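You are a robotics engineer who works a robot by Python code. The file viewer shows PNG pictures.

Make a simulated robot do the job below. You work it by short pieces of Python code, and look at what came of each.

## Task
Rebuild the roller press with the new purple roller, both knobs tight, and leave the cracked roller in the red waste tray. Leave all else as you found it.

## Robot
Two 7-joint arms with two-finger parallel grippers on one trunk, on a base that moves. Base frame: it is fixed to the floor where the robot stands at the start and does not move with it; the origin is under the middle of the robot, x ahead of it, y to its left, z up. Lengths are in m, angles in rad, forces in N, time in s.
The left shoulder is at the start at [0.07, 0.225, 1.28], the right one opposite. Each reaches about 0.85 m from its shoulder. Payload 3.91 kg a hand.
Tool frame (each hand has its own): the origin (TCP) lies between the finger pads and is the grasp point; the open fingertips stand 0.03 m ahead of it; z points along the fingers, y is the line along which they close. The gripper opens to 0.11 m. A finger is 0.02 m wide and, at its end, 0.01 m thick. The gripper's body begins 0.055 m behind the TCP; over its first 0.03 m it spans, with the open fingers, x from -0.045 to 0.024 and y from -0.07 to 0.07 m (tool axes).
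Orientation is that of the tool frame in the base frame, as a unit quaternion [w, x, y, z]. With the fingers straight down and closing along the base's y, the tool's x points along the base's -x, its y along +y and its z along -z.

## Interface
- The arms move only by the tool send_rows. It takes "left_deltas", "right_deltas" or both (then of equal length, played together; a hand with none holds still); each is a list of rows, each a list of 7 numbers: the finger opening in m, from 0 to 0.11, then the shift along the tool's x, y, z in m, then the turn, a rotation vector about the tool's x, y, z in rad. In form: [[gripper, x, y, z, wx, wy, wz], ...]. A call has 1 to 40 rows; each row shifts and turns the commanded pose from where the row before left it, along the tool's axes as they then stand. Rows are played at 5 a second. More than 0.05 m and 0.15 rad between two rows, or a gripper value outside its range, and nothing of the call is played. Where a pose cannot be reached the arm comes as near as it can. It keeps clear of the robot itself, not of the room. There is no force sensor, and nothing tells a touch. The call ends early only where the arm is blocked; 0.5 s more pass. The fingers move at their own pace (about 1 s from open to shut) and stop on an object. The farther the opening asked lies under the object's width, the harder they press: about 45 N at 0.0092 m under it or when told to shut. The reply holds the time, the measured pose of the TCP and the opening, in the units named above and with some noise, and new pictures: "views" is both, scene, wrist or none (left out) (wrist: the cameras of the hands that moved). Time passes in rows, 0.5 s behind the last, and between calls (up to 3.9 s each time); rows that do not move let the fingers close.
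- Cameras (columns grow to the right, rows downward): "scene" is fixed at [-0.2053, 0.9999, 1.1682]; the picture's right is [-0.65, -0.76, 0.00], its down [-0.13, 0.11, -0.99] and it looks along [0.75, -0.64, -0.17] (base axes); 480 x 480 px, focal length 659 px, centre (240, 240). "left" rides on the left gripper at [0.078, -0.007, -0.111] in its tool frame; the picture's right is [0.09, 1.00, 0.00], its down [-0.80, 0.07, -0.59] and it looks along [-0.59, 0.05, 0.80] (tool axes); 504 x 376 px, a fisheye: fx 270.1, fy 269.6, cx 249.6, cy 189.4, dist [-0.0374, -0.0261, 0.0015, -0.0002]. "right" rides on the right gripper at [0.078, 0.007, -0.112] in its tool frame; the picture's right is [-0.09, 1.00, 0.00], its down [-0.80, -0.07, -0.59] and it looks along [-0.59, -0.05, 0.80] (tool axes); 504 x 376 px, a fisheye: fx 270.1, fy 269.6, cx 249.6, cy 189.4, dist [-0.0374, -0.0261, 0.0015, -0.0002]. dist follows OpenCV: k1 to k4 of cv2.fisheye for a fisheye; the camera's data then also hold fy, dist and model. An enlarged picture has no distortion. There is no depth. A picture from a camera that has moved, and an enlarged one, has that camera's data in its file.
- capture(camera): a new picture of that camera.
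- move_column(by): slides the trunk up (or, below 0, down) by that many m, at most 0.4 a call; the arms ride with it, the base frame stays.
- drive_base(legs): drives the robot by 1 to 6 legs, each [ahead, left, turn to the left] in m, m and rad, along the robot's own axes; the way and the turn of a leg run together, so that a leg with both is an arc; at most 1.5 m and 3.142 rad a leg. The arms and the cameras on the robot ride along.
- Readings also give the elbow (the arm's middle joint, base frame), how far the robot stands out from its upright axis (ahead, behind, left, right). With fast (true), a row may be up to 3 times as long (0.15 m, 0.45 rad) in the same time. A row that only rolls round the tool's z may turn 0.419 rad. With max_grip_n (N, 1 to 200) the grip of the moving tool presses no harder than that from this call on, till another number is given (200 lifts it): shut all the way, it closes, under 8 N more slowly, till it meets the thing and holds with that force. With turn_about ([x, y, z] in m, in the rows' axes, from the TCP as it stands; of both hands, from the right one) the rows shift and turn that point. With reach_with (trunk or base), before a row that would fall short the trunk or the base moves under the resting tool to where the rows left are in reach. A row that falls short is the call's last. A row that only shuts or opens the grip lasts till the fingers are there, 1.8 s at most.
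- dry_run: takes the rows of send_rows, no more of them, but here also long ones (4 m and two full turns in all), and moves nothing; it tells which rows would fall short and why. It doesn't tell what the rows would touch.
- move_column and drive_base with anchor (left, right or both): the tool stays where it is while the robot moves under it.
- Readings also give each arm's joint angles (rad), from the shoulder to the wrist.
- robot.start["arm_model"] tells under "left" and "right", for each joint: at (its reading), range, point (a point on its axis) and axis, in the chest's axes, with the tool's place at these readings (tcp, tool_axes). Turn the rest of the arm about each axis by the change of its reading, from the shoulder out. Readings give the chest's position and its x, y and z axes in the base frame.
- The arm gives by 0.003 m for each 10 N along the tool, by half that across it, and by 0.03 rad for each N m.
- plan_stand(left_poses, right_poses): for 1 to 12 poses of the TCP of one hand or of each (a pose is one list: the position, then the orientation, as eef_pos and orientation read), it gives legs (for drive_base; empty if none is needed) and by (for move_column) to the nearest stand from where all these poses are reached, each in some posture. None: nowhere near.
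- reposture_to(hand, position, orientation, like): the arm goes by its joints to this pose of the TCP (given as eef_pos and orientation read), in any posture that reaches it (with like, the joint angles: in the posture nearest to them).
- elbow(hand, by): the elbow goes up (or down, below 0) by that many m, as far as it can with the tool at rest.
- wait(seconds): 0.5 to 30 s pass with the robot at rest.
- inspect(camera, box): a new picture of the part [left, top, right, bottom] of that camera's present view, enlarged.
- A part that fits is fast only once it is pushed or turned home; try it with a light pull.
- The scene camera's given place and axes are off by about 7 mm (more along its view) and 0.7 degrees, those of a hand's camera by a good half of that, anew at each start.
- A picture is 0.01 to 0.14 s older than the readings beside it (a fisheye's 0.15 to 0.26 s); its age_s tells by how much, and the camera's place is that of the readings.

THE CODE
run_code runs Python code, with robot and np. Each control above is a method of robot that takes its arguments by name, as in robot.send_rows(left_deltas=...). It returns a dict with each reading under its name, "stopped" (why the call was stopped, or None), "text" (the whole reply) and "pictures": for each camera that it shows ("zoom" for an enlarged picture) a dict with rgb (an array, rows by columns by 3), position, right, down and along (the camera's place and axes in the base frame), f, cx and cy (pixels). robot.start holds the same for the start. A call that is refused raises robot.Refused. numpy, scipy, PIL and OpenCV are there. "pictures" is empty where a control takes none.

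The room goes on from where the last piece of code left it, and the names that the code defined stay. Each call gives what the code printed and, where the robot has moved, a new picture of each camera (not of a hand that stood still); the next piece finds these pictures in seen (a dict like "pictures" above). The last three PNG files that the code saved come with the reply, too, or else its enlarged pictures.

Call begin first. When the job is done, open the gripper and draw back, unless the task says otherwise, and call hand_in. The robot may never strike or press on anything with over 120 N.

Request:
begin()

```text
The code runs in /workdir/runs/start0.
clock: 0.0
left_eef_pos: [0.4084, 0.4594, 1.0423]
left_orientation: [0.0, 0.0, 1.0, -0.001]
left_grip_width: 0.1103
left_joint angles: [-0.34, 1.96, 0.143, 1.829, -1.26, 0.295, 1.97]
left_elbow: [0.13, 0.5006, 1.3825]
right_eef_pos: [0.4401, 0.0599, 1.1048]
right_orientation: [0.0, 0.0, 1.0, -0.001]
right_grip_width: 0.1102
right_joint angles: [2.3, -0.038, -2.108, 1.649, -0.942, 0.681, -3.004]
right_elbow: [0.2993, -0.1943, 1.4724]
trunk travel left (down, up): [-0.775, 0.165]
robot x, y, heading: [0.0005, -0.0017, -0.001]
stands out: [0.486, 0.265, 0.578, 0.285]
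chest position: [0.0041, 0.0013, 1.2802]
chest axes: [[1.0, 0.0, -0.0036], [0.0, 1.0, -0.0024], [0.0036, 0.0024, 1.0]]
at 0 s; pictures: scene, right, left
```

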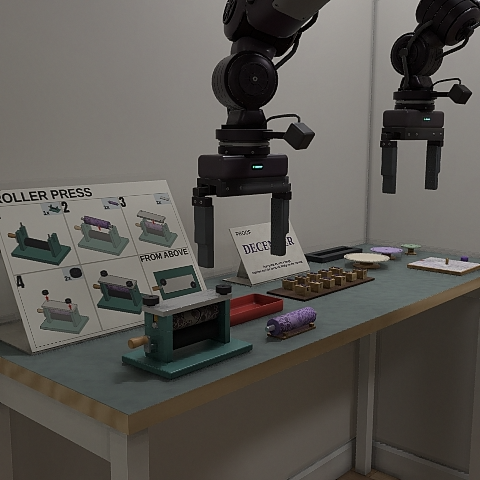

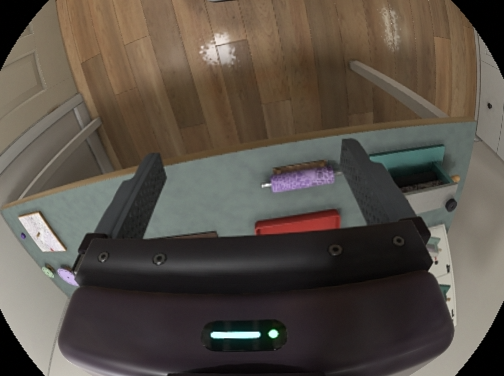

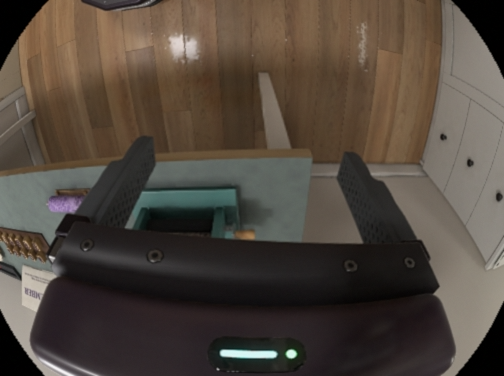

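```python
from PIL import Image
print(robot.start.keys())
print(robot.start['arm_model'])
r=robot.inspect(camera='scene',box=[0,175,210,385])
print(r['text'])
Image.fromarray(r['pictures']['zoom']['rgb']).save('a.png')
r=robot.inspect(camera='scene',box=[110,260,270,400])
Image.fromarray(r['pictures']['zoom']['rgb']).save('b.png')
r=robot.inspect(camera='scene',box=[215,215,365,365])
Image.fromarray(r['pictures']['zoom']['rgb']).save('c.png')
```

```text
dict_keys(['stopped', 'text', 'clock', 'left_eef_pos', 'left_orientation', 'left_grip_width', 'left_joint angles', 'left_elbow', 'right_eef_pos', 'right_orientation', 'right_grip_width', 'right_joint angles', 'right_elbow', 'trunk travel left (down, up)', 'robot x, y, heading', 'stands out', 'chest position', 'chest axes', 'pictures', 'arm_model'])
{'left': {'at': [-0.34034, 1.95966, 0.14312, 1.8298, -1.25943, 0.29548, 1.97083], 'range': [[-1.15192, 2.96706], [-0.40143, 2.56563], [-2.56563, 2.56563], [0.03491, 2.51327], [-1.46608, 1.46608], [-2.00713, 2.00713], [-3.00197, 3.00197]], 'point': [[0.0654, 0.152, 0.0008], [0.0654, 0.222, 0.001], [0.0766, 0.3052, 0.0334], [0.1225, 0.4983, 0.1049], [0.3902, 0.4336, 0.0288], [0.3992, 0.4539, -0.0429], [0.3995, 0.4541, -0.0979]], 'axis': [[0.0, -1.0, -0.0024], [0.9439, 0.0008, -0.3303], [-0.1252, -0.9245, -0.36], [-0.1679, 0.3774, -0.9107], [-0.3715, -0.8799, -0.2961], [-0.9207, 0.3903, -0.0048], [-0.0064, -0.0029, 1.0]], 'slides': [False, False, False, False, False, False, False], 'tcp': [0.4004, 0.4545, -0.2329], 'tool_axes': [[-1.0, 0.001, -0.0064], [0.0009, 1.0, 0.0029], [0.0064, 0.0029, -1.0]]}, 'right': {'at': [2.29982, -0.03927, -2.10783, 1.64934, -0.94195, 0.68085, -3.00319], 'range': [[-1.15192, 2.96706], [-0.40143, 2.56563], [-2.56563, 2.56563], [0.03491, 2.51327], [-1.46608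, 1.46608], [-2.00713, 2.00713], [-3.00197, 3.00197]], 'point': [[0.0654, -0.158, 0.0001], [0.0654, -0.228, -0.0001], [0.1322, -0.2246, 0.06], [0.2946, -0.1995, 0.1924], [0.3834, 0.0459, 0.0762], [0.4305, 0.0527, 0.0183], [0.4309, 0.0529, -0.0367]], 'axis': [[0.0, -1.0, -0.0024], [0.6688, 0.0018, -0.7435], [0.7429, 0.0377, 0.6684], [-0.5895, 0.5098, 0.6266], [0.7655, 0.105, 0.6348], [-0.1382, 0.9904, 0.0029], [0.0064, 0.0038, -1.0]], 'slides': [False, False, False, False, False, False, False], 'tcp': [0.4317, 0.0534, -0.1717], 'tool_axes': [[-1.0, -0.0002, -0.0064], [-0.0002, 1.0, 0.0038], [0.0064, 0.0038, -1.0]]}}
2.29 times; it has an f, cx and cy of its own
at 0 s; pictures: a.png, b.png, c.png
```

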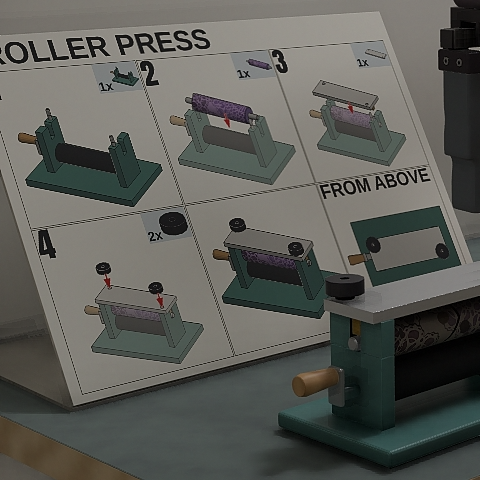

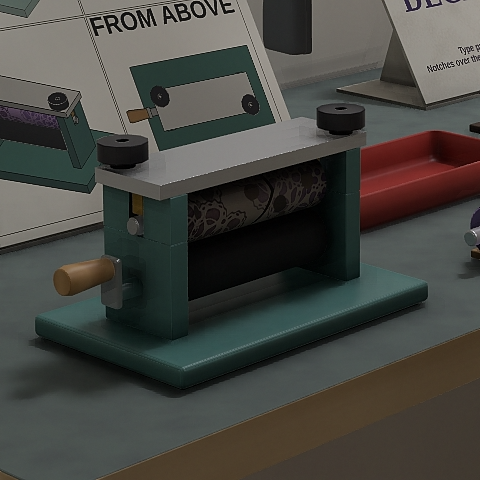

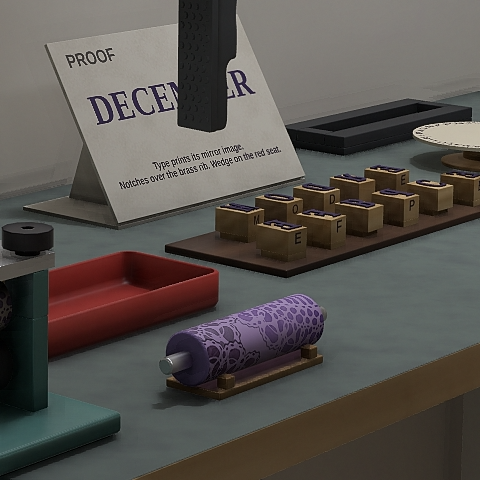

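```python
for n,b in zip('abc',([0,195,85,280],[60,190,145,275],[115,185,200,270])):
    r=robot.inspect(camera='scene',box=b)
    Image.fromarray(r['pictures']['zoom']['rgb']).resize((960,960),Image.LANCZOS).save(n+'.png')
```

```text
at 0 s; pictures: a.png, b.png, c.png
```

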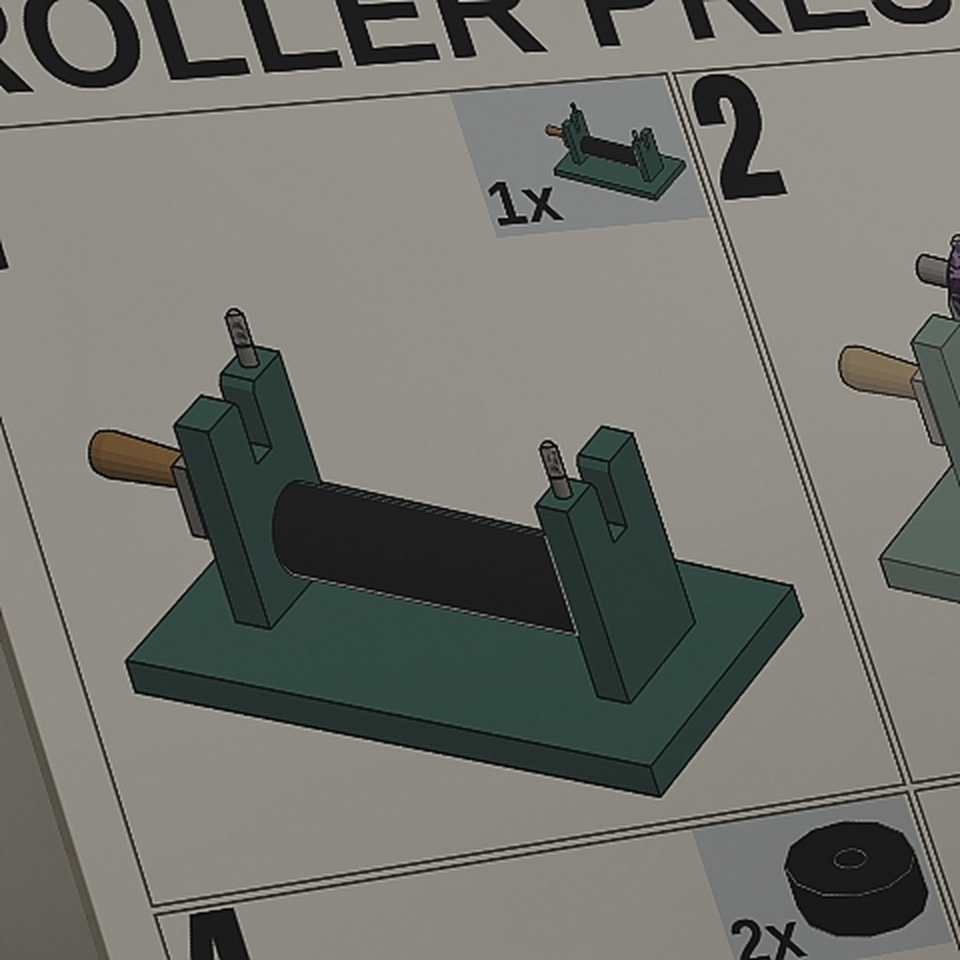

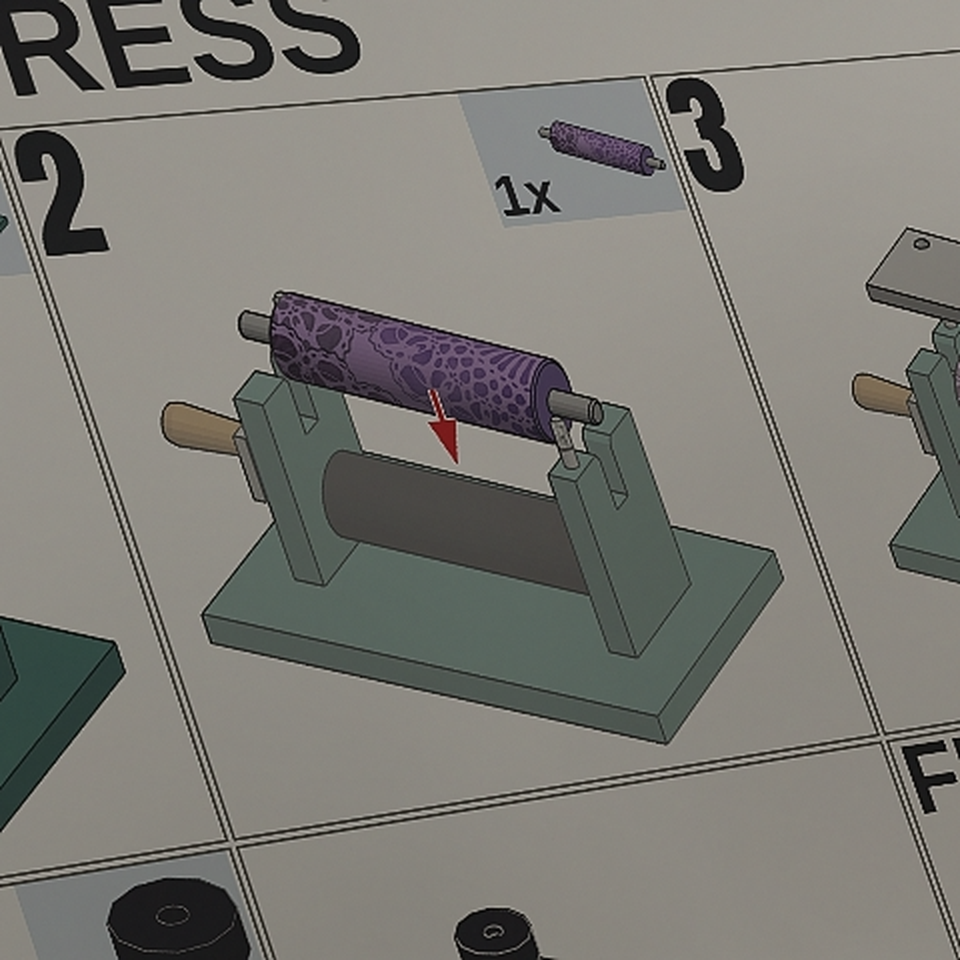

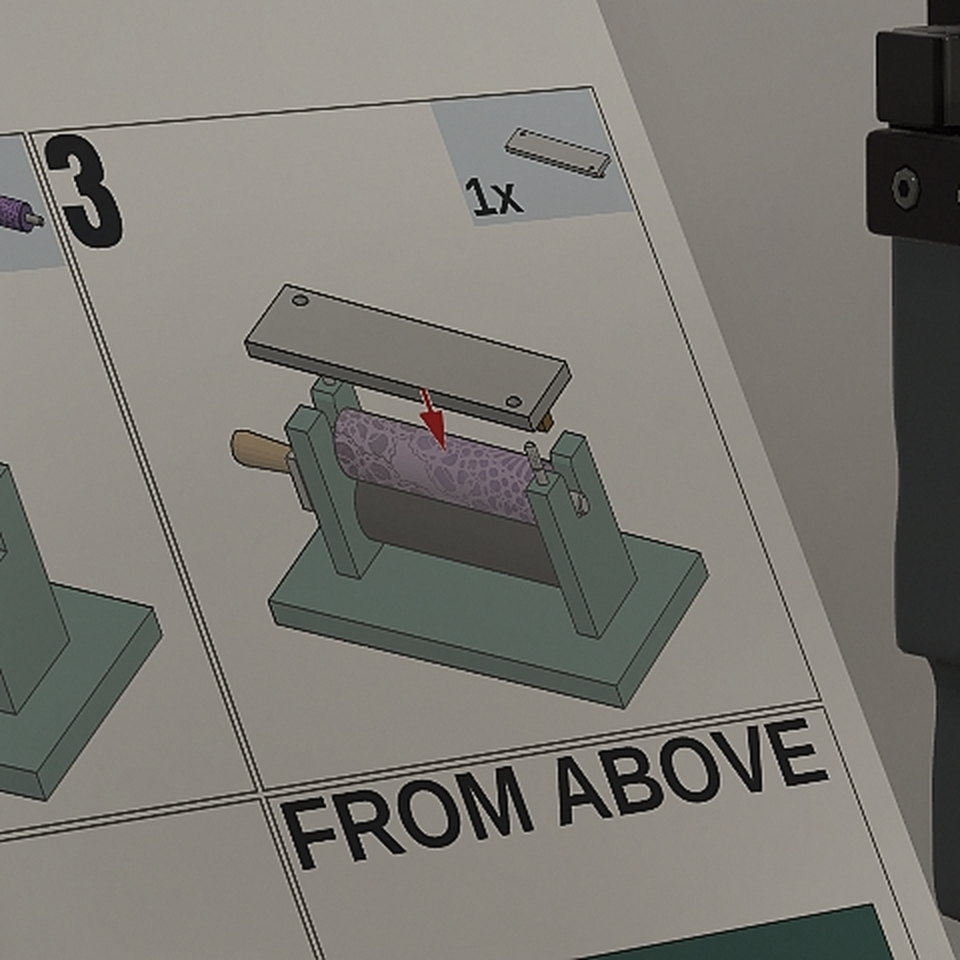

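```python
for n,b in zip('abc',([15,265,100,350],[85,245,200,330],[125,280,205,360])):
    r=robot.inspect(camera='scene',box=b)
    im=Image.fromarray(r['pictures']['zoom']['rgb']); im.resize((im.width*2,im.height*2),Image.LANCZOS).save(n+'.png')
```

```text
at 0 s; pictures: a.png, b.png, c.png
```

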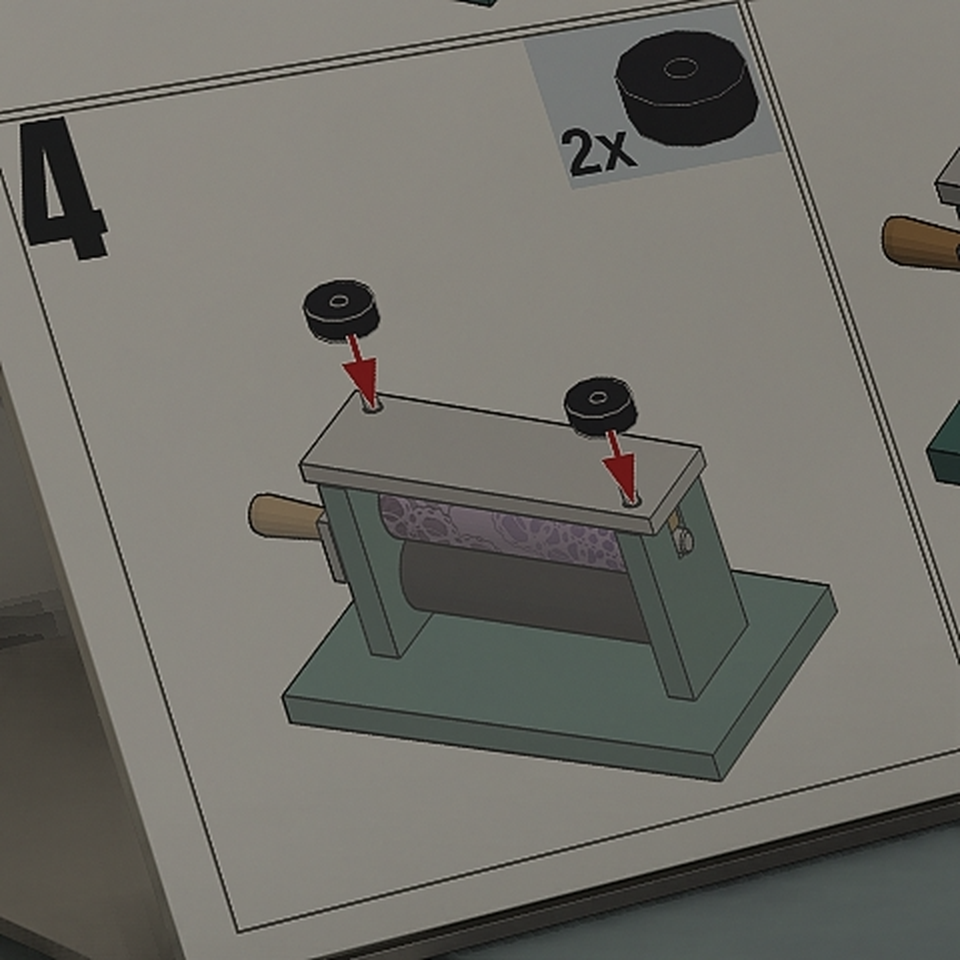

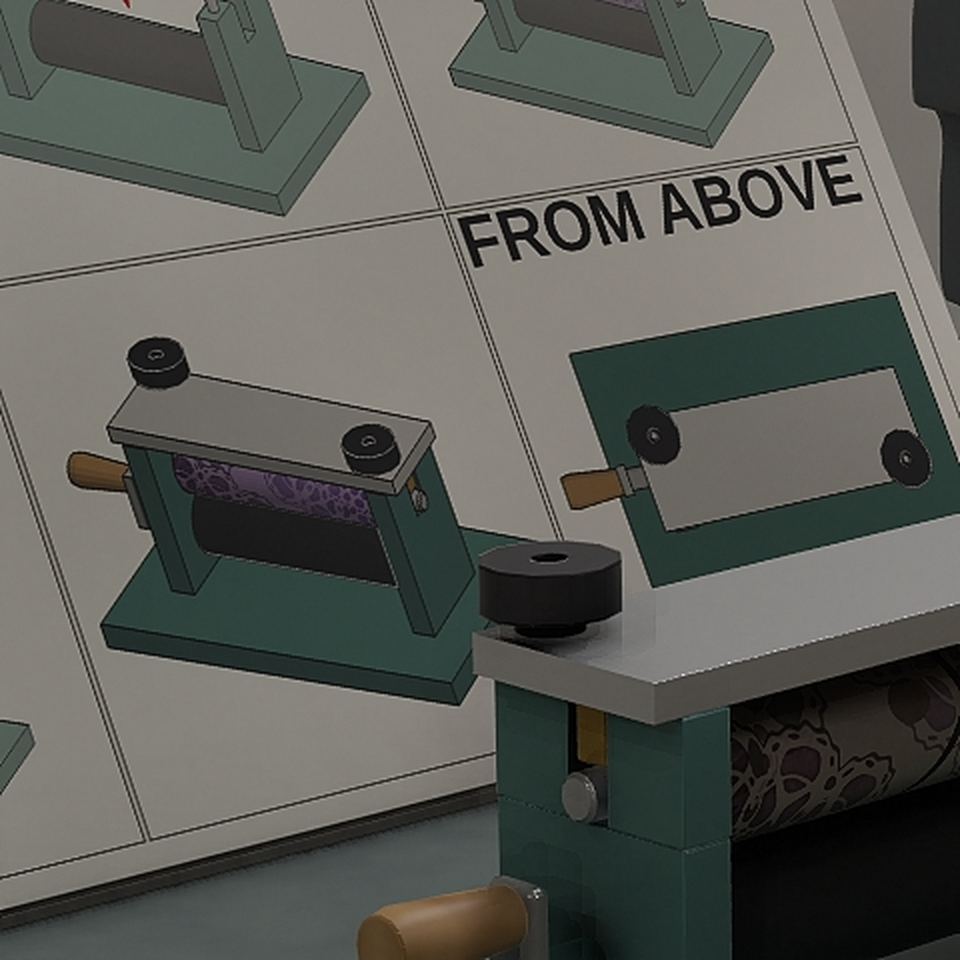

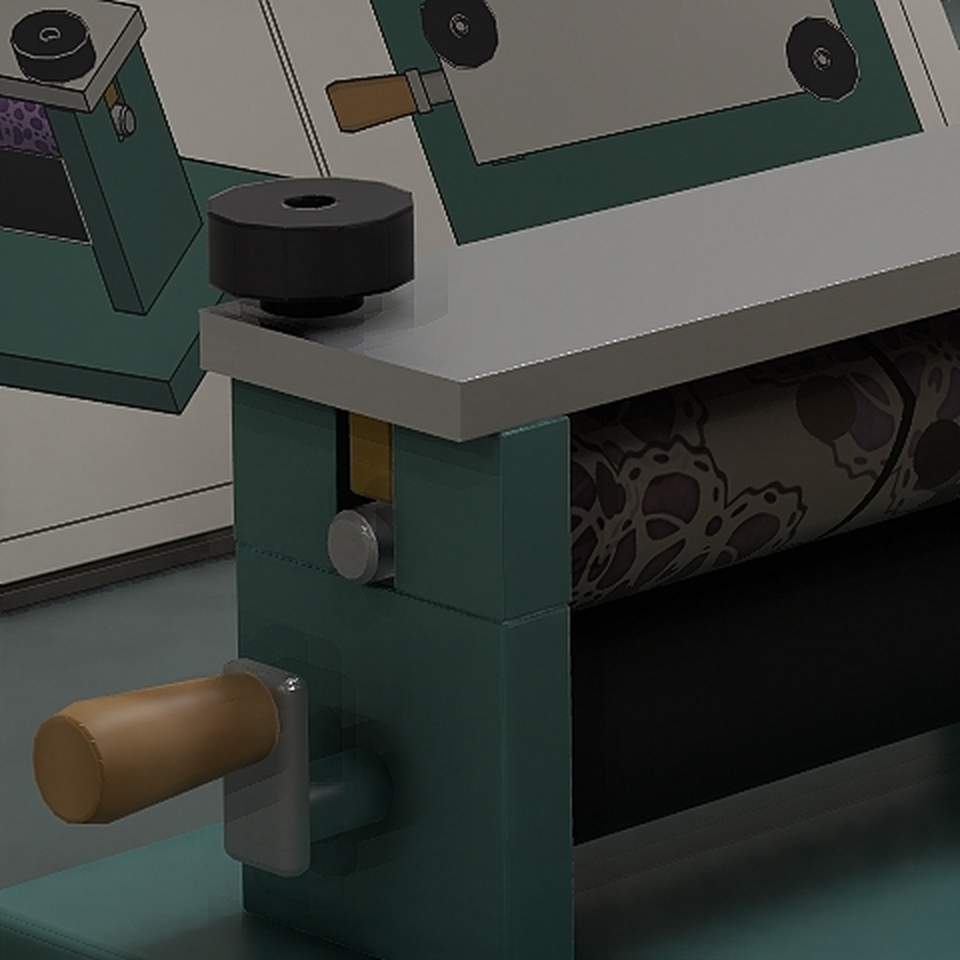

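```python
import cv2, time
from scipy.spatial.transform import Rotation as Rot
np.set_printoptions(precision=4,suppress=True,linewidth=150)
for k,p in robot.start['pictures'].items():
    print(k,{a:(b if a!='rgb' else b.shape) for a,b in p.items()})
def ray(p,u,v):
    fx=p['f']; fy=p.get('fy',fx)
    if p.get('model') and 'fish' in str(p.get('model')):
        K=np.array([[fx,0,p['cx']],[0,fy,p['cy']],[0,0,1.]])
        x,y=cv2.fisheye.undistortPoints(np.array([[[u,v]]],float),K,np.array(p['dist'],float))[0,0]
    else:
        x=(u-p['cx'])/fx; y=(v-p['cy'])/fy
    d=x*np.array(p['right'])+y*np.array(p['down'])+np.array(p['along'])
    return np.array(p['position'],float),d/np.linalg.norm(d)
def proj(p,X):
    d=np.array(X,float)-np.array(p['position'])
    c=np.array([d@np.array(p['right']),d@np.array(p['down']),d@np.array(p['along'])])
    fx=p['f']; fy=p.get('fy',fx)
    if p.get('model') and 'fish' in str(p.get('model')):
        r=np.hypot(c[0],c[1]); th=np.arctan2(r,c[2]); k=p['dist']
        td=th*(1+k[0]*th**2+k[1]*th**4+k[2]*th**6+k[3]*th**8)
        s=td/max(r,1e-9)
        return np.array([fx*s*c[0]+p['cx'],fy*s*c[1]+p['cy']])
    return np.array([fx*c[0]/c[2]+p['cx'],fy*c[1]/c[2]+p['cy']])
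def tri(rays):
    A=np.zeros((3,3));b=np.zeros(3)
    for o,d in rays:
        M=np.eye(3)-np.outer(d,d);A+=M;b+=M@o
    X=np.linalg.solve(A,b)
    return X,[float(np.linalg.norm(np.cross(X-o,d))) for o,d in rays]
def onz(p,u,v,z):
    o,d=ray(p,u,v); return o+d*(z-o[2])/d[2]
S0=robot.start['pictures']
print(tri([ray(S0['scene'],128,419),ray(S0['left'],311,158)]))
print(tri([ray(S0['scene'],131,343),ray(S0['left'],254,236),ray(S0['right'],458,179)]))
print(tri([ray(S0['scene'],269,337),ray(S0['right'],340,173)]))
print(tri([ray(S0['scene'],169,375),ray(S0['left'],237,188),ray(S0['right'],444,146)]))
r=robot.capture(camera='left'); print(r['text'])
```

```text
scene {'position': array([-0.2053,  0.9999,  1.1682]), 'right': array([-0.654 , -0.7565,  0.    ]), 'down': array([-0.1254,  0.1084, -0.9862]), 'along': array([ 0.746 , -0.6449, -0.1658]), 'f': 659.4, 'cx': 240.0, 'cy': 240.0, 'age_s': 0.073, 'rgb': (480, 480, 3)}
right {'position': array([0.3614, 0.0653, 1.2176]), 'right': array([ 0.0875,  0.9961, -0.0019]), 'down': array([ 0.8025, -0.0693,  0.5926]), 'along': array([ 0.5903, -0.0534, -0.8055]), 'f': 270.1, 'cx': 249.6, 'cy': 189.4, 'fy': 269.6, 'dist': array([-0.0374, -0.0261,  0.0015, -0.0002]), 'model': 'fisheye', 'age_s': 0.239, 'rgb': (376, 504, 3)}
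left {'position': array([0.3286, 0.4542, 1.1533]), 'right': array([-0.0856,  0.9963, -0.0023]), 'down': array([0.802 , 0.0704, 0.5931]), 'along': array([ 0.5911,  0.0489, -0.8051]), 'f': 270.1, 'cx': 249.6, 'cy': 189.4, 'fy': 269.6, 'dist': array([-0.0374, -0.0261,  0.0015, -0.0002]), 'model': 'fisheye', 'age_s': 0.204, 'rgb': (376, 504, 3)}
(array([0.5276, 0.5679, 0.7836]), [0.0017161490268095118, 0.0017161490268092416])
(array([0.642 , 0.4901, 0.8481]), [0.0043942929558626245, 0.0036798359710038028, 0.003206211935009602])
(array([0.6363, 0.2094, 0.7998]), [0.006664375955435603, 0.006664375955435779])
(array([0.5857, 0.4576, 0.802 ]), [0.0018443180841606615, 0.0025626037969910245, 0.0024029121488382977])
taken
at 0 s; pictures: none, as the robot has not moved
```

```python
ZT=0.784
sc=S0['scene']
for n,(u,v) in dict(board_bl=(33,352),board_b2=(140,326),board_back=(0,341),base_fl=(169,379),base_fr=(252,351),base_bl=(122,362),tray_fr=(282,311),tray_l=(231,326),table_c=(128,419),table_e=(480,274),cradle_l=(283,339),cradle_r=(316,327),type_c=(305,301),type_l=(267,293),type_r=(375,280),proof_l=(252,284),proof_r=(310,272)).items():
    print(n,onz(sc,u,v,ZT))
def Rq(q): return Rot.from_quat([q[1],q[2],q[3],q[0]])
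def qR(R): q=R.as_quat(); return [float(q[3]),float(q[0]),float(q[1]),float(q[2])]
LAST=dict(robot.start)
def meas(h): return np.array(LAST[h+'_eef_pos'],float),Rq(LAST[h+'_orientation'])
CMD={h:list(meas(h)) for h in('left','right')}
GR={'left':0.11,'right':0.11}
DOWN=Rot.from_quat([0,1,0,0])
def yawR(deg,tilt=0):
    # tool down, turned by deg about base z; tilt>0 leans fingers toward tool +x
    return Rot.from_euler('z',deg,degrees=True)*DOWN*Rot.from_euler('y',tilt,degrees=True)
def mkrows(p0,R0,p1,R1,g,step=0.03,astep=0.12,nmin=1):
    p0=np.array(p0,float);p1=np.array(p1,float)
    rv=(R0.inv()*R1).as_rotvec()
    n=max(nmin,int(np.ceil(np.linalg.norm(p1-p0)/step)),int(np.ceil(np.linalg.norm(rv)/astep)))
    rows=[];R=R0
    for i in range(n):
        d=R.inv().apply((p1-p0)/n)
        rows.append([float(g)]+[float(x) for x in d]+[float(x) for x in rv/n])
        R=R*Rot.from_rotvec(rv/n)
    return rows
def upd(r):
    global LAST
    LAST=r
def send(h,rows,views=None,**kw):
    out=None
    for i in range(0,len(rows),40):
        ch=rows[i:i+40]
        a={h+'_deltas':ch}; a.update(kw)
        if views and i+40>=len(rows): a['views']=views
        out=robot.send_rows(**a); upd(out)
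        if out['stopped']:
            print('STOPPED',out['stopped']); print(out['text']); CMD[h]=list(meas(h)); GR[h]=ch[-1][0]; return out
        p,R=CMD[h]
        for w in ch:
            p=p+R.apply(w[1:4]); R=R*Rot.from_rotvec(w[4:7])
        CMD[h]=[p,R]; GR[h]=ch[-1][0]
    return out
def rep(h):
    p,R=meas(h); e=(R*CMD[h][1].inv()).as_rotvec()
    print(h,'t',LAST['clock'],'pos',p,'err mm',np.round((p-CMD[h][0])*1000,1),'rot err',np.round(e,3),'g',LAST[h+'_grip_width'],'q',np.array(LAST[h+'_joint angles']))
def go(h,p=None,R=None,g=None,step=0.03,astep=0.12,views=None,quiet=False,nmin=1,**kw):
    p=CMD[h][0] if p is None else p; R=CMD[h][1] if R is None else R; g=GR[h] if g is None else g
    out=send(h,mkrows(CMD[h][0],CMD[h][1],p,R,g,step,astep,nmin),views,**kw)
    if not quiet: rep(h)
    return out
def dry(h,ways):
    p,R=CMD[h]; rows=[]
    for p1,R1 in ways:
        rows+=mkrows(p,R,p1,R1,GR[h],0.15,0.4); p,R=np.array(p1),R1
    print(robot.dry_run(**{h+'_deltas':rows})['text'])
def zoom(cam,box,name=None,scale=2):
    r=robot.inspect(camera=cam,box=[int(round(b)) for b in box]); p=r['pictures']['zoom']
    if name:
        im=Image.fromarray(p['rgb']); im.resize((int(im.width*scale),int(im.height*scale)),Image.LANCZOS).save(name)
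    return p
dry('left',[([0.58,0.40,1.05],yawR(0))])
```

```text
board_bl [0.8667 0.5515 0.784 ]
board_b2 [0.8763 0.3265 0.784 ]
board_back [0.9646 0.5719 0.784 ]
base_fl [0.6069 0.4441 0.784 ]
base_fr [0.6203 0.2584 0.784 ]
base_bl [0.7212 0.4599 0.784 ]
tray_fr [0.7706 0.0374 0.784 ]
tray_l [0.7585 0.1903 0.784 ]
table_c [0.5241 0.5683 0.784 ]
table_e [ 0.684  -0.6221  0.784 ]
cradle_l [0.6326 0.17   0.784 ]
cradle_r [0.6439 0.068  0.784 ]
type_c [ 0.7961 -0.0605  0.784 ]
type_l [ 0.9064 -0.046   0.784 ]
type_r [ 0.8241 -0.3508  0.784 ]
proof_l [ 0.9986 -0.0807  0.784 ]
proof_r [ 1.0004 -0.2947  0.784 ]
every row is in reach
at 0 s; pictures: scene
```

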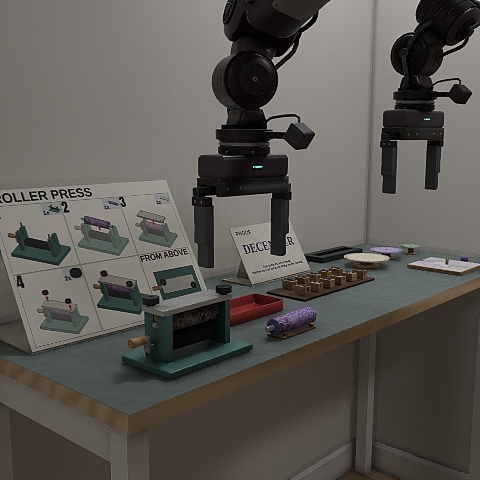

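```python
r=go('left',[0.66,0.38,1.04],yawR(7),views='both')
P1=r['pictures']['left']
Z1=zoom('left',[150,40,360,200],'a.png')
print({a:b for a,b in Z1.items() if a!='rgb'},Z1['rgb'].shape)
```

```text
left t 3.0 pos [0.6029 0.3958 1.0413] err mm [-57.1  15.8   1.3] rot err [ 0.     0.    -0.026] g 0.1103 q [-1.127  2.543  0.653  1.056 -1.155  0.625  2.093]
{'position': array([0.5269, 0.3818, 1.1535]), 'right': array([-0.1852,  0.9827, -0.0001]), 'down': array([0.789 , 0.1488, 0.596 ]), 'along': array([ 0.5858,  0.1102, -0.803 ]), 'f': 527.9, 'cx': 236.7, 'cy': 421.8, 'age_s': 0.21} (504, 504, 3)
at 3 s; pictures: scene, left, a.png
```

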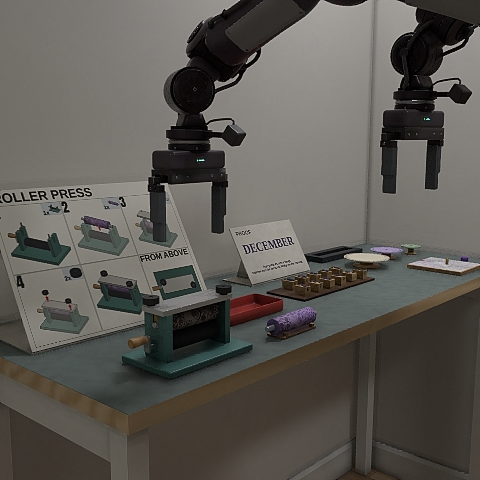

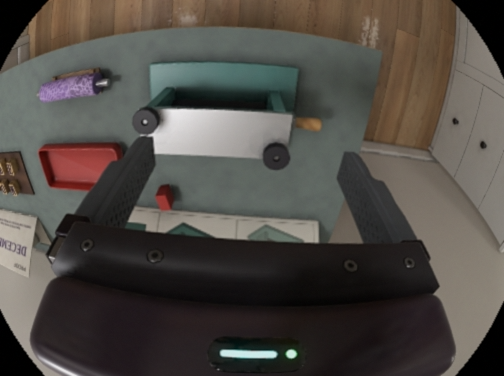

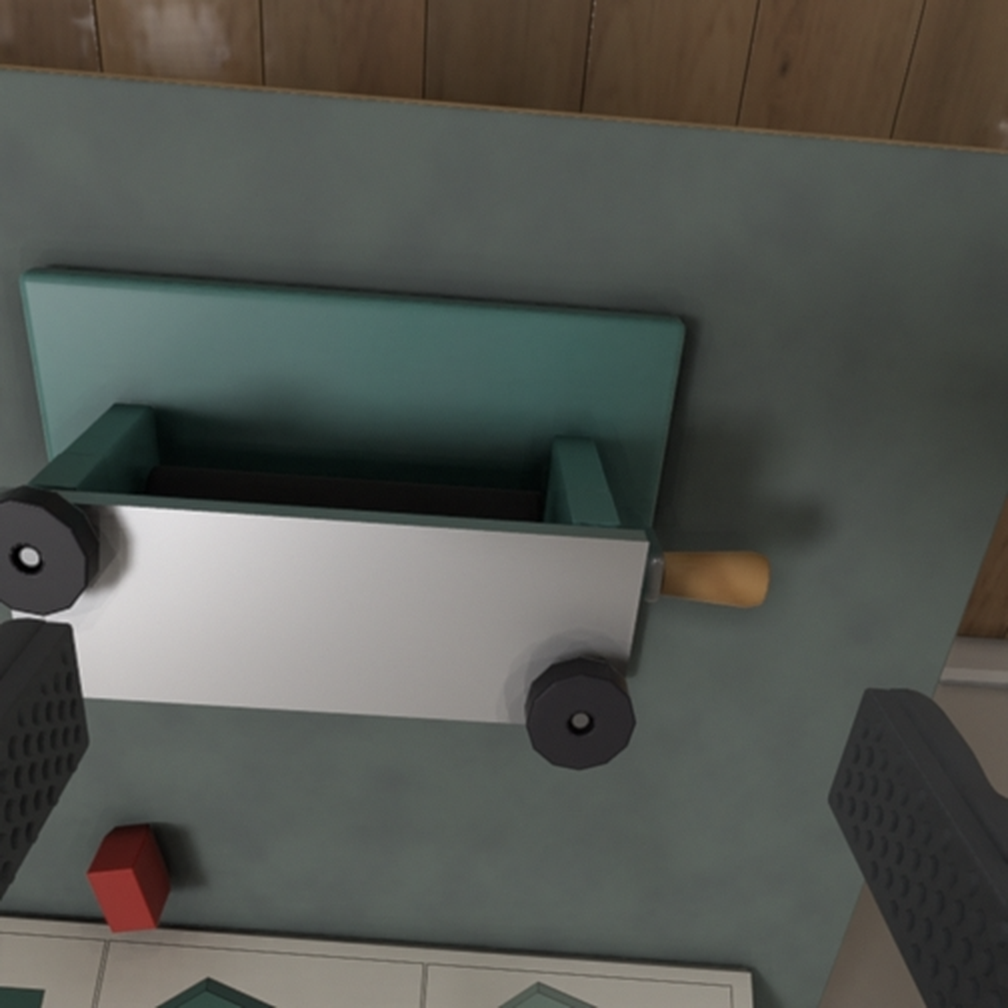

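```python
print(r['text']); print(r.keys())
print(robot.plan_stand(left_poses=[[0.68,0.43,0.91]+qR(yawR(7)),[0.64,0.29,0.91]+qR(yawR(7)),[0.78,0.12,0.82]+qR(yawR(7)),[0.66,0.12,0.81]+qR(yawR(7)),[0.66,0.36,1.05]+qR(yawR(7))])['text'])
```

```text
clock: 3.0
left_eef_pos: [0.6029, 0.3958, 1.0413]
left_orientation: [0.0, -0.048, 0.999, 0.0]
left_grip_width: 0.1103
left_joint angles: [-1.127, 2.543, 0.653, 1.056, -1.155, 0.625, 2.093]
left_elbow: [0.3077, 0.3858, 1.3775]
left hand out of reach, approached as far as the arm can: row 8 (row 8: joint 1, 2 at its end (1 is at the shoulder); short by 0.027 m and 0.017 rad)
right_eef_pos: [0.4401, 0.0596, 1.1051]
right_orientation: [-0.001, 0.0, 1.0, -0.001]
right_grip_width: 0.1102
right_joint angles: [2.302, -0.04, -2.105, 1.651, -0.944, 0.682, -3.0]
right_elbow: [0.2993, -0.1943, 1.4724]
left joints allow a turn about the tool's z of: [5.061, -0.873]
trunk travel left (down, up): [-0.775, 0.165]
robot x, y, heading: [0.0005, -0.0017, -0.001]
stands out: [0.653, 0.265, 0.467, 0.286]
chest position: [0.0048, 0.0026, 1.2812]
chest axes: [[1.0, 0.0, -0.0046], [0.0, 1.0, -0.0018], [0.0046, 0.0018, 1.0]]
dict_keys(['stopped', 'text', 'clock', 'left_eef_pos', 'left_orientation', 'left_grip_width', 'left_joint angles', 'left_elbow', 'left hand out of reach, approached as far as the arm can', 'right_eef_pos', 'right_orientation', 'right_grip_width', 'right_joint angles', 'right_elbow', "left joints allow a turn about the tool's z of", 'trunk travel left (down, up)', 'robot x, y, heading', 'stands out', 'chest position', 'chest axes', 'pictures'])
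legs: [[0.225, -0.075, 0.0]]
by: -0.1
at 3 s; pictures: scene
```

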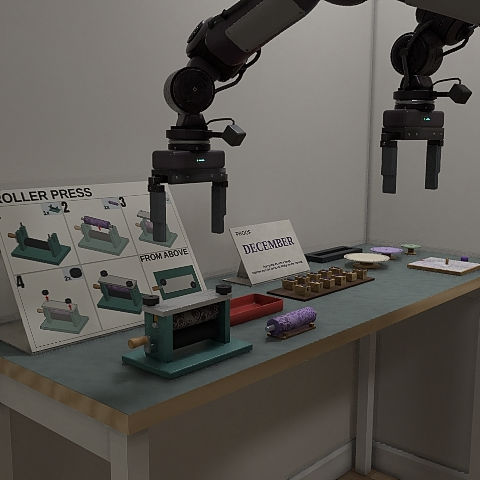

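```python
from scipy.optimize import least_squares
AM=robot.start['arm_model']
def fk(h,q,full=False):
    m=AM[h]; R=np.eye(3); t=np.zeros(3); pts=[]
    for i in range(7):
        a=np.array(m['axis'][i]); a=a/np.linalg.norm(a); p=np.array(m['point'][i])
        pts.append(R@p+t)
        Ri=Rot.from_rotvec(a*(q[i]-m['at'][i])).as_matrix()
        t=t+R@(p-Ri@p); R=R@Ri
    P=R@np.array(m['tcp'])+t; T=R@np.array(m['tool_axes']).T
    return (P,Rot.from_matrix(T),pts) if full else (P,Rot.from_matrix(T))
def chest(): return np.array(LAST['chest position']),Rot.from_matrix(np.array(LAST['chest axes']).T)
c,Rc=chest(); P,R=fk('left',LAST['left_joint angles']); print(c+Rc.apply(P),qR(Rc*R))
def ik(h,p,R,c,Rc,q0,w=0.02,qref=None):
    rg=np.array(AM[h]['range']); mid=rg.mean(1); half=(rg[:,1]-rg[:,0])/2
    pl=Rc.inv().apply(np.array(p)-c); Rl=Rc.inv()*R
    def f(q):
        P,T=fk(h,q)
        reg=w*((q-mid)/half)**3 if qref is None else w*(q-qref)
        return np.r_[(P-pl)*10,(T*Rl.inv()).as_rotvec()*2,reg]
    s=least_squares(f,np.clip(q0,rg[:,0]+1e-3,rg[:,1]-1e-3),bounds=(rg[:,0],rg[:,1]),max_nfev=80)
    return s.x,np.linalg.norm(s.fun[:6]),np.minimum(s.x-rg[:,0],rg[:,1]-s.x)
rng=np.random.default_rng(0)
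for cc in ([0.0,0,1.28],[0.17,0.05,1.28]):
  print(cc)
  rg=np.array(AM['left']['range'])
  for k in range(10):
    q,e,m=ik('left',[0.66,0.36,0.93],yawR(7),np.array(cc),Rot.identity(),rng.uniform(rg[:,0],rg[:,1]))
    if e<0.02: print(np.round(q,2),round(e,4),round(m[:6].min(),2),'elbow',np.round(fk('left',q,True)[2][3]+cc,2))
```

```text
[0.5991 0.3939 1.0456] [0.002952531380383246, -0.04940399284027353, 0.9987731280274255, 0.001663364120707714]
[0.0, 0, 1.28]
[ 1.    0.26  0.16  0.54 -0.72 -1.56  0.53] 0.0001 0.45 elbow [0.32 0.3  1.14]
[ 0.99  0.13  0.08  0.59  0.62 -1.59 -0.66] 0.0001 0.42 elbow [0.32 0.26 1.13]
[0.17, 0.05, 1.28]
[ 1.65  0.93 -1.98  1.58 -1.23  0.05  2.35] 0.0002 0.24 elbow [0.43 0.5  1.29]
[-1.13  2.41  0.57  1.66 -0.86  0.27  2.55] 0.0004 0.02 elbow [0.45 0.46 1.37]
[ 1.9  -0.37  2.36  1.65  0.89  0.26 -2.69] 0.0004 0.03 elbow [0.51 0.18 1.36]
[ 0.24  0.12  0.1   1.72  0.25 -1.98 -0.23] 0.0003 0.02 elbow [0.33 0.31 1.  ]
[ 1.65  0.93 -1.98  1.58 -1.23  0.05  2.35] 0.0002 0.24 elbow [0.43 0.5  1.29]
at 3 s; pictures: none, as the robot has not moved
```

```python
keys=[[0.68,0.43,0.91],[0.65,0.29,0.91],[0.66,0.36,1.04],[0.66,0.12,0.81],[0.80,0.12,0.83],[0.60,0.52,0.81]]
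t0=time.time()
for bx,by,bz in [(0.12,0.0,1.28),(0.12,0.0,1.40),(0.2,0.0,1.40),(0.2,0.1,1.40),(0.2,0.0,1.30),(0.2,-0.1,1.40),(0.15,0.1,1.35),(0.2,0.15,1.35)]:
    out=[];q=np.array([1.65,0.93,-1.98,1.58,-1.23,0.05,2.35])
    for k in keys:
        q1,e,m=ik('left',k,yawR(7),np.array([bx,by,bz]),Rot.identity(),q)
        out.append((round(float(m[:6].min()),2),round(float(e),2)))
        if k is keys[0]: q=q1
    print(bx,by,bz,out,np.round(q,2))
print(time.time()-t0)
```

```text
0.12 0.0 1.28 [(0.25, 0.0), (0.26, 0.0), (0.16, 0.0), (0.27, 0.0), (0.0, 0.27), (0.38, 0.0)] [ 1.53  0.8  -1.96  0.95 -1.21  0.22  1.89]
0.12 0.0 1.4 [(0.4, 0.0), (0.34, 0.0), (0.25, 0.0), (0.35, 0.0), (0.0, 0.64), (0.26, 0.0)] [ 1.2   0.57 -1.82  0.5  -1.07  0.23  1.72]
0.2 0.0 1.4 [(0.39, 0.0), (0.36, 0.0), (0.23, 0.0), (0.43, 0.0), (0.0, 0.15), (0.57, 0.0)] [ 1.08  0.96 -1.58  1.11 -1.07 -0.06  1.83]
0.2 0.1 1.4 [(0.37, 0.0), (0.32, 0.0), (0.25, 0.0), (0.44, 0.0), (0.0, 0.33), (0.56, 0.0)] [ 1.09  0.87 -1.61  1.29 -1.1  -0.18  2.07]
0.2 0.0 1.3 [(0.27, 0.0), (0.27, 0.0), (0.11, 0.0), (0.28, 0.0), (0.3, 0.0), (0.46, 0.0)] [ 1.45  1.1  -1.84  1.36 -1.2   0.03  1.97]
0.2 -0.1 1.4 [(0.41, 0.0), (0.4, 0.0), (0.22, 0.0), (0.41, 0.0), (0.0, 0.07), (0.22, 0.0)] [ 1.09  0.92 -1.63  0.74 -1.06  0.12  1.55]
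0.15 0.1 1.35 [(0.32, 0.0), (0.29, 0.0), (0.23, 0.0), (0.4, 0.0), (0.0, 0.44), (0.46, 0.0)] [ 1.32  0.78 -1.78  1.18 -1.15 -0.02  2.1 ]
0.2 0.15 1.35 [(0.31, 0.0), (0.27, 0.0), (0.23, 0.0), (0.35, 0.0), (0.0, 0.28), (0.48, 0.0)] [ 1.3   0.85 -1.77  1.47 -1.15 -0.13  2.3 ]
5.201470851898193
at 3 s; pictures: none, as the robot has not moved
```

```python
def sync(h): CMD[h]=list(meas(h))
def short(o): return [ (k,o[k]) for k in o if 'reach' in k or 'short' in k or 'block' in k]
def send(h,rows,views=None,**kw):
    out=None
    for i in range(0,len(rows),40):
        ch=rows[i:i+40]
        a={h+'_deltas':ch}; a.update(kw)
        if views and i+40>=len(rows): a['views']=views
        out=robot.send_rows(**a); upd(out)
        if out['stopped'] or short(out):
            print('STOPPED',out['stopped'],short(out)); sync(h); GR[h]=ch[-1][0]; raise RuntimeError('stopped')
        p,R=CMD[h]
        for w in ch:
            p=p+R.apply(w[1:4]); R=R*Rot.from_rotvec(w[4:7])
        CMD[h]=[p,R]; GR[h]=ch[-1][0]
    return out
sync('left')
go('left',[0.42,0.42,1.06],yawR(7))
o=robot.move_column(by=0.07); upd(o); sync('left'); sync('right'); print(o['text'])
c,Rc=chest()
q,e,m=ik('left',[0.44,0.40,1.10],yawR(7),c,Rc,np.array([1.65,0.93,-1.98,1.58,-1.23,0.05,2.35])); print(q,e,m)
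```

```text
left t 5.0 pos [0.4199 0.4194 1.0595] err mm [-0.1 -0.6 -0.5] rot err [-0.002 -0.008 -0.   ] g 0.1103 q [-0.412  2.023  0.267  1.894 -1.251  0.325  2.227]
clock: 6.4
left_eef_pos: [0.421, 0.4187, 1.1281]
left_orientation: [0.003, -0.061, 0.998, -0.001]
left_grip_width: 0.1103
left_joint angles: [-0.407, 2.035, 0.255, 1.894, -1.243, 0.333, 2.229]
left_elbow: [0.1431, 0.492, 1.4691]
right_eef_pos: [0.4411, 0.0593, 1.174]
right_orientation: [-0.001, 0.0, 1.0, -0.001]
right_grip_width: 0.1102
right_joint angles: [2.3, -0.042, -2.11, 1.648, -0.941, 0.684, -3.002]
right_elbow: [0.2987, -0.194, 1.5422]
trunk travel left (down, up): [-0.845, 0.095]
robot x, y, heading: [0.0005, -0.0017, -0.001]
stands out: [0.487, 0.265, 0.572, 0.285]
chest position: [0.0042, 0.0033, 1.3494]
chest axes: [[1.0, 0.0, -0.004], [0.0, 1.0, -0.0023], [0.004, 0.0023, 1.0]]
[ 2.1133  1.2315 -2.1893  1.7737 -1.4359  0.1488  2.1908] 0.00030906557562375414 [0.8537 1.3341 0.3764 0.7396 0.0302 1.8584 0.8112]
at 6 s; pictures: scene, right, left
```

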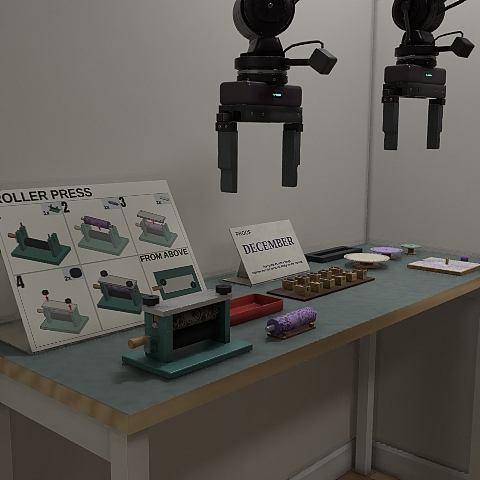

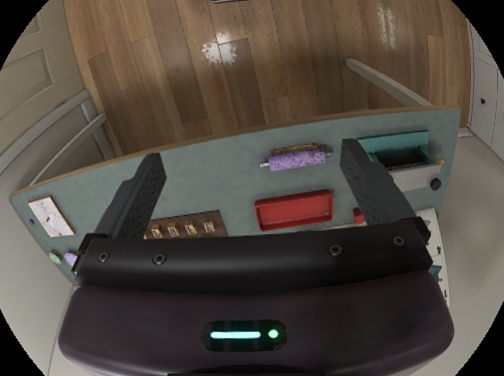

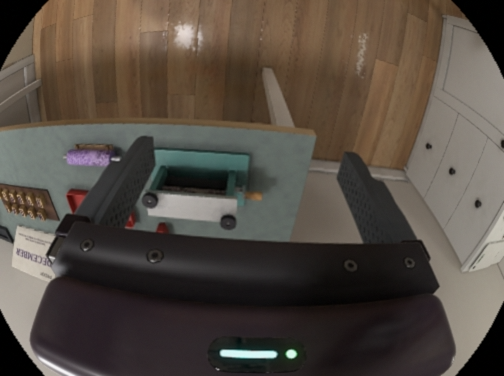

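```python
q,e,m=ik('left',[0.42,0.42,1.09],yawR(7),c,Rc,q); print(q,e,m)
try:
    o=robot.reposture_to(hand='left',position=[0.42,0.42,1.09],orientation=qR(yawR(7)),like=[float(x) for x in q]); upd(o); print(o['text']); sync('left')
except robot.Refused as ex: print('refused',ex)
```

```text
[ 2.0829  1.3342 -2.151   1.8    -1.4661  0.094   2.1298] 0.0003957874101593912 [0.8842 1.2314 0.4147 0.7132 0.     1.9132 0.8721]
clock: 12.5
left_eef_pos: [0.4205, 0.4203, 1.0893]
left_orientation: [-0.001, -0.06, 0.998, -0.002]
left_grip_width: 0.1103
left_joint angles: [2.143, 1.344, -2.199, 1.826, -1.471, 0.101, 2.14]
left_elbow: [0.1461, 0.5128, 1.3795]
right_eef_pos: [0.4404, 0.0583, 1.174]
right_orientation: [-0.001, 0.0, 1.0, -0.001]
right_grip_width: 0.1102
right_joint angles: [2.304, -0.038, -2.103, 1.648, -0.949, 0.688, -3.007]
right_elbow: [0.2999, -0.1945, 1.5419]
trunk travel left (down, up): [-0.845, 0.095]
robot x, y, heading: [0.0005, -0.0017, -0.001]
stands out: [0.486, 0.265, 0.586, 0.285]
chest position: [0.0062, 0.0031, 1.3472]
chest axes: [[1.0, 0.0, -0.0037], [0.0, 1.0, -0.0023], [0.0037, 0.0023, 1.0]]
at 13 s; pictures: scene, left
```

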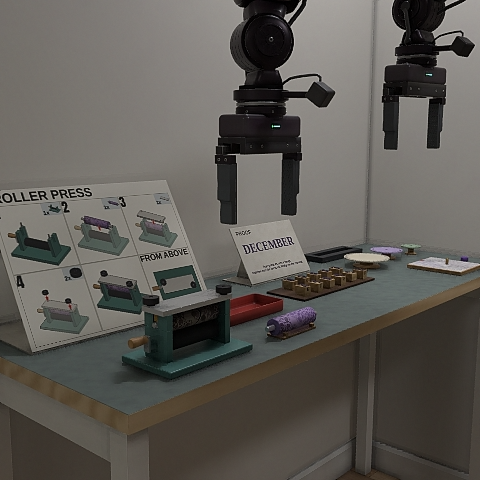

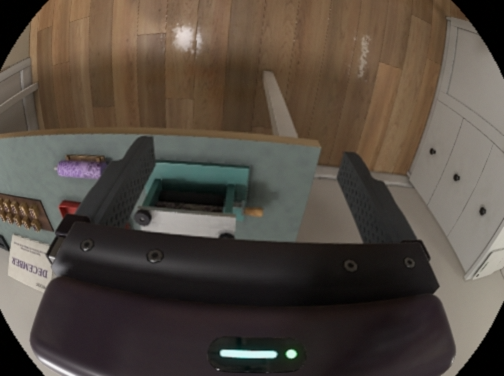

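```python
o=robot.drive_base(legs=[[0.19,0.04,0.0]]); upd(o); print(o['text']); sync('left'); sync('right')
r=go('left',[0.66,0.37,1.03],yawR(7),views='wrist')
P2=r['pictures']['left']
Z2=zoom('left',[140,10,350,220],'a.png')
```

```text
clock: 15.0
left_eef_pos: [0.6108, 0.4608, 1.0892]
left_orientation: [-0.001, -0.06, 0.998, -0.002]
left_grip_width: 0.1103
left_joint angles: [2.143, 1.344, -2.199, 1.827, -1.473, 0.101, 2.142]
left_elbow: [0.3352, 0.552, 1.3825]
right_eef_pos: [0.63, 0.0989, 1.1737]
right_orientation: [-0.002, 0.001, 1.0, -0.001]
right_grip_width: 0.1102
right_joint angles: [2.306, -0.037, -2.103, 1.649, -0.949, 0.688, -3.007]
right_elbow: [0.4878, -0.157, 1.5407]
trunk travel left (down, up): [-0.842, 0.098]
robot x, y, heading: [0.1894, 0.0403, -0.002]
stands out: [0.487, 0.265, 0.586, 0.285]
chest position: [0.1945, 0.0434, 1.347]
chest axes: [[1.0, 0.0001, -0.0045], [-0.0001, 1.0, -0.0026], [0.0045, 0.0026, 1.0]]
left t 16.4 pos [0.6586 0.3691 1.0317] err mm [-1.4 -0.9  1.7] rot err [-0.004  0.002 -0.   ] g 0.1103 q [ 1.908  1.018 -2.187  1.758 -1.216  0.112  2.4  ]
at 16 s; pictures: scene, right, left, a.png
```

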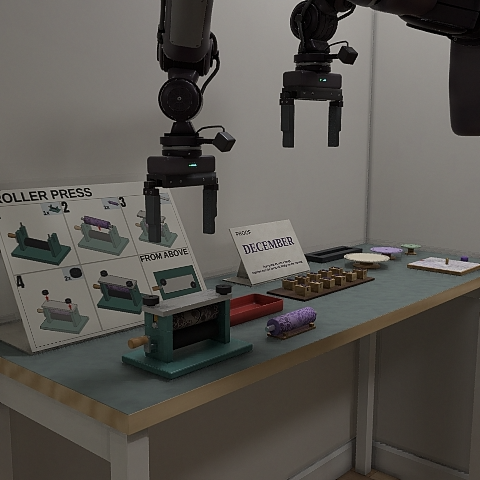

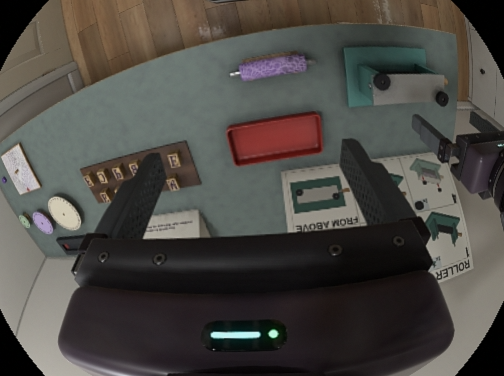

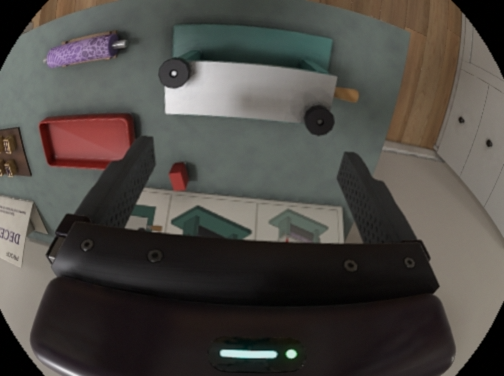

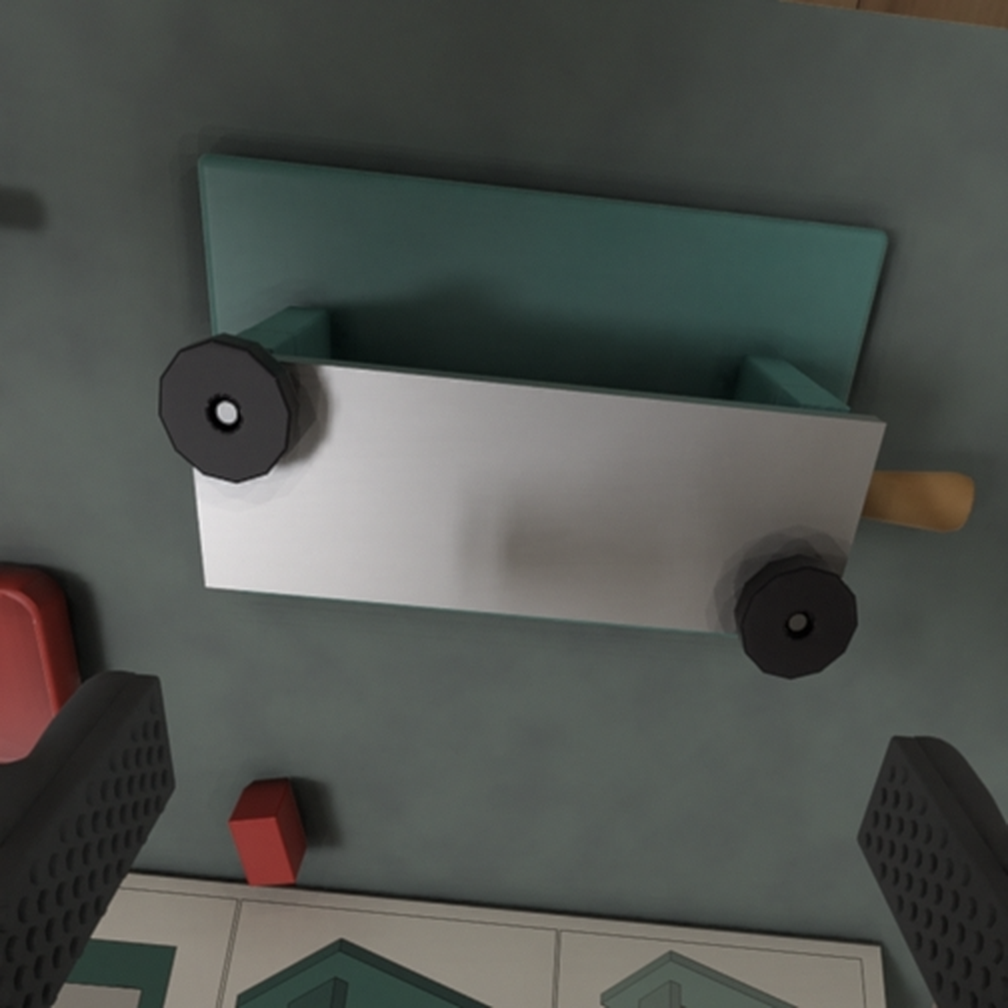

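```python
for n,(a,b) in dict(kR=((28,557),(224,411)),kL=((580,721),(798,624)),cFL=((649,541),(886,422)),bFR=((24,276),(199,160)),bFL=((684,322),(888,236))).items():
    print(n,tri([ray(Z1,a[0]/2-.25,a[1]/2-.25),ray(Z2,b[0]/2-.25,b[1]/2-.25)]))
print(tri([ray(sc,223.5,286.3),ray(Z2,112,205.5)]),tri([ray(sc,150.8,296.8),ray(Z2,399,312)]))
```

```text
kR (array([0.6369, 0.2985, 0.9181]), [0.0009668151910555171, 0.0009668151910554846])
kL (array([0.6551, 0.4342, 0.9197]), [0.001181593738716242, 0.001181593738716117])
cFL (array([0.6111, 0.4413, 0.9058]), [0.0010144504654547018, 0.0010144504654548024])
bFR (array([0.6003, 0.2642, 0.8114]), [0.0007255454352751207, 0.0007255454352750191])
bFL (array([0.5769, 0.455 , 0.8137]), [0.001498341136677039, 0.0014983411366771325])
(array([0.6434, 0.2987, 0.9029]), [0.0037112294570551155, 0.0037112294570553275]) (array([0.6603, 0.4402, 0.905 ]), [0.000604852690170408, 0.0006048526901704269])
at 16 s; pictures: none, as the robot has not moved
```

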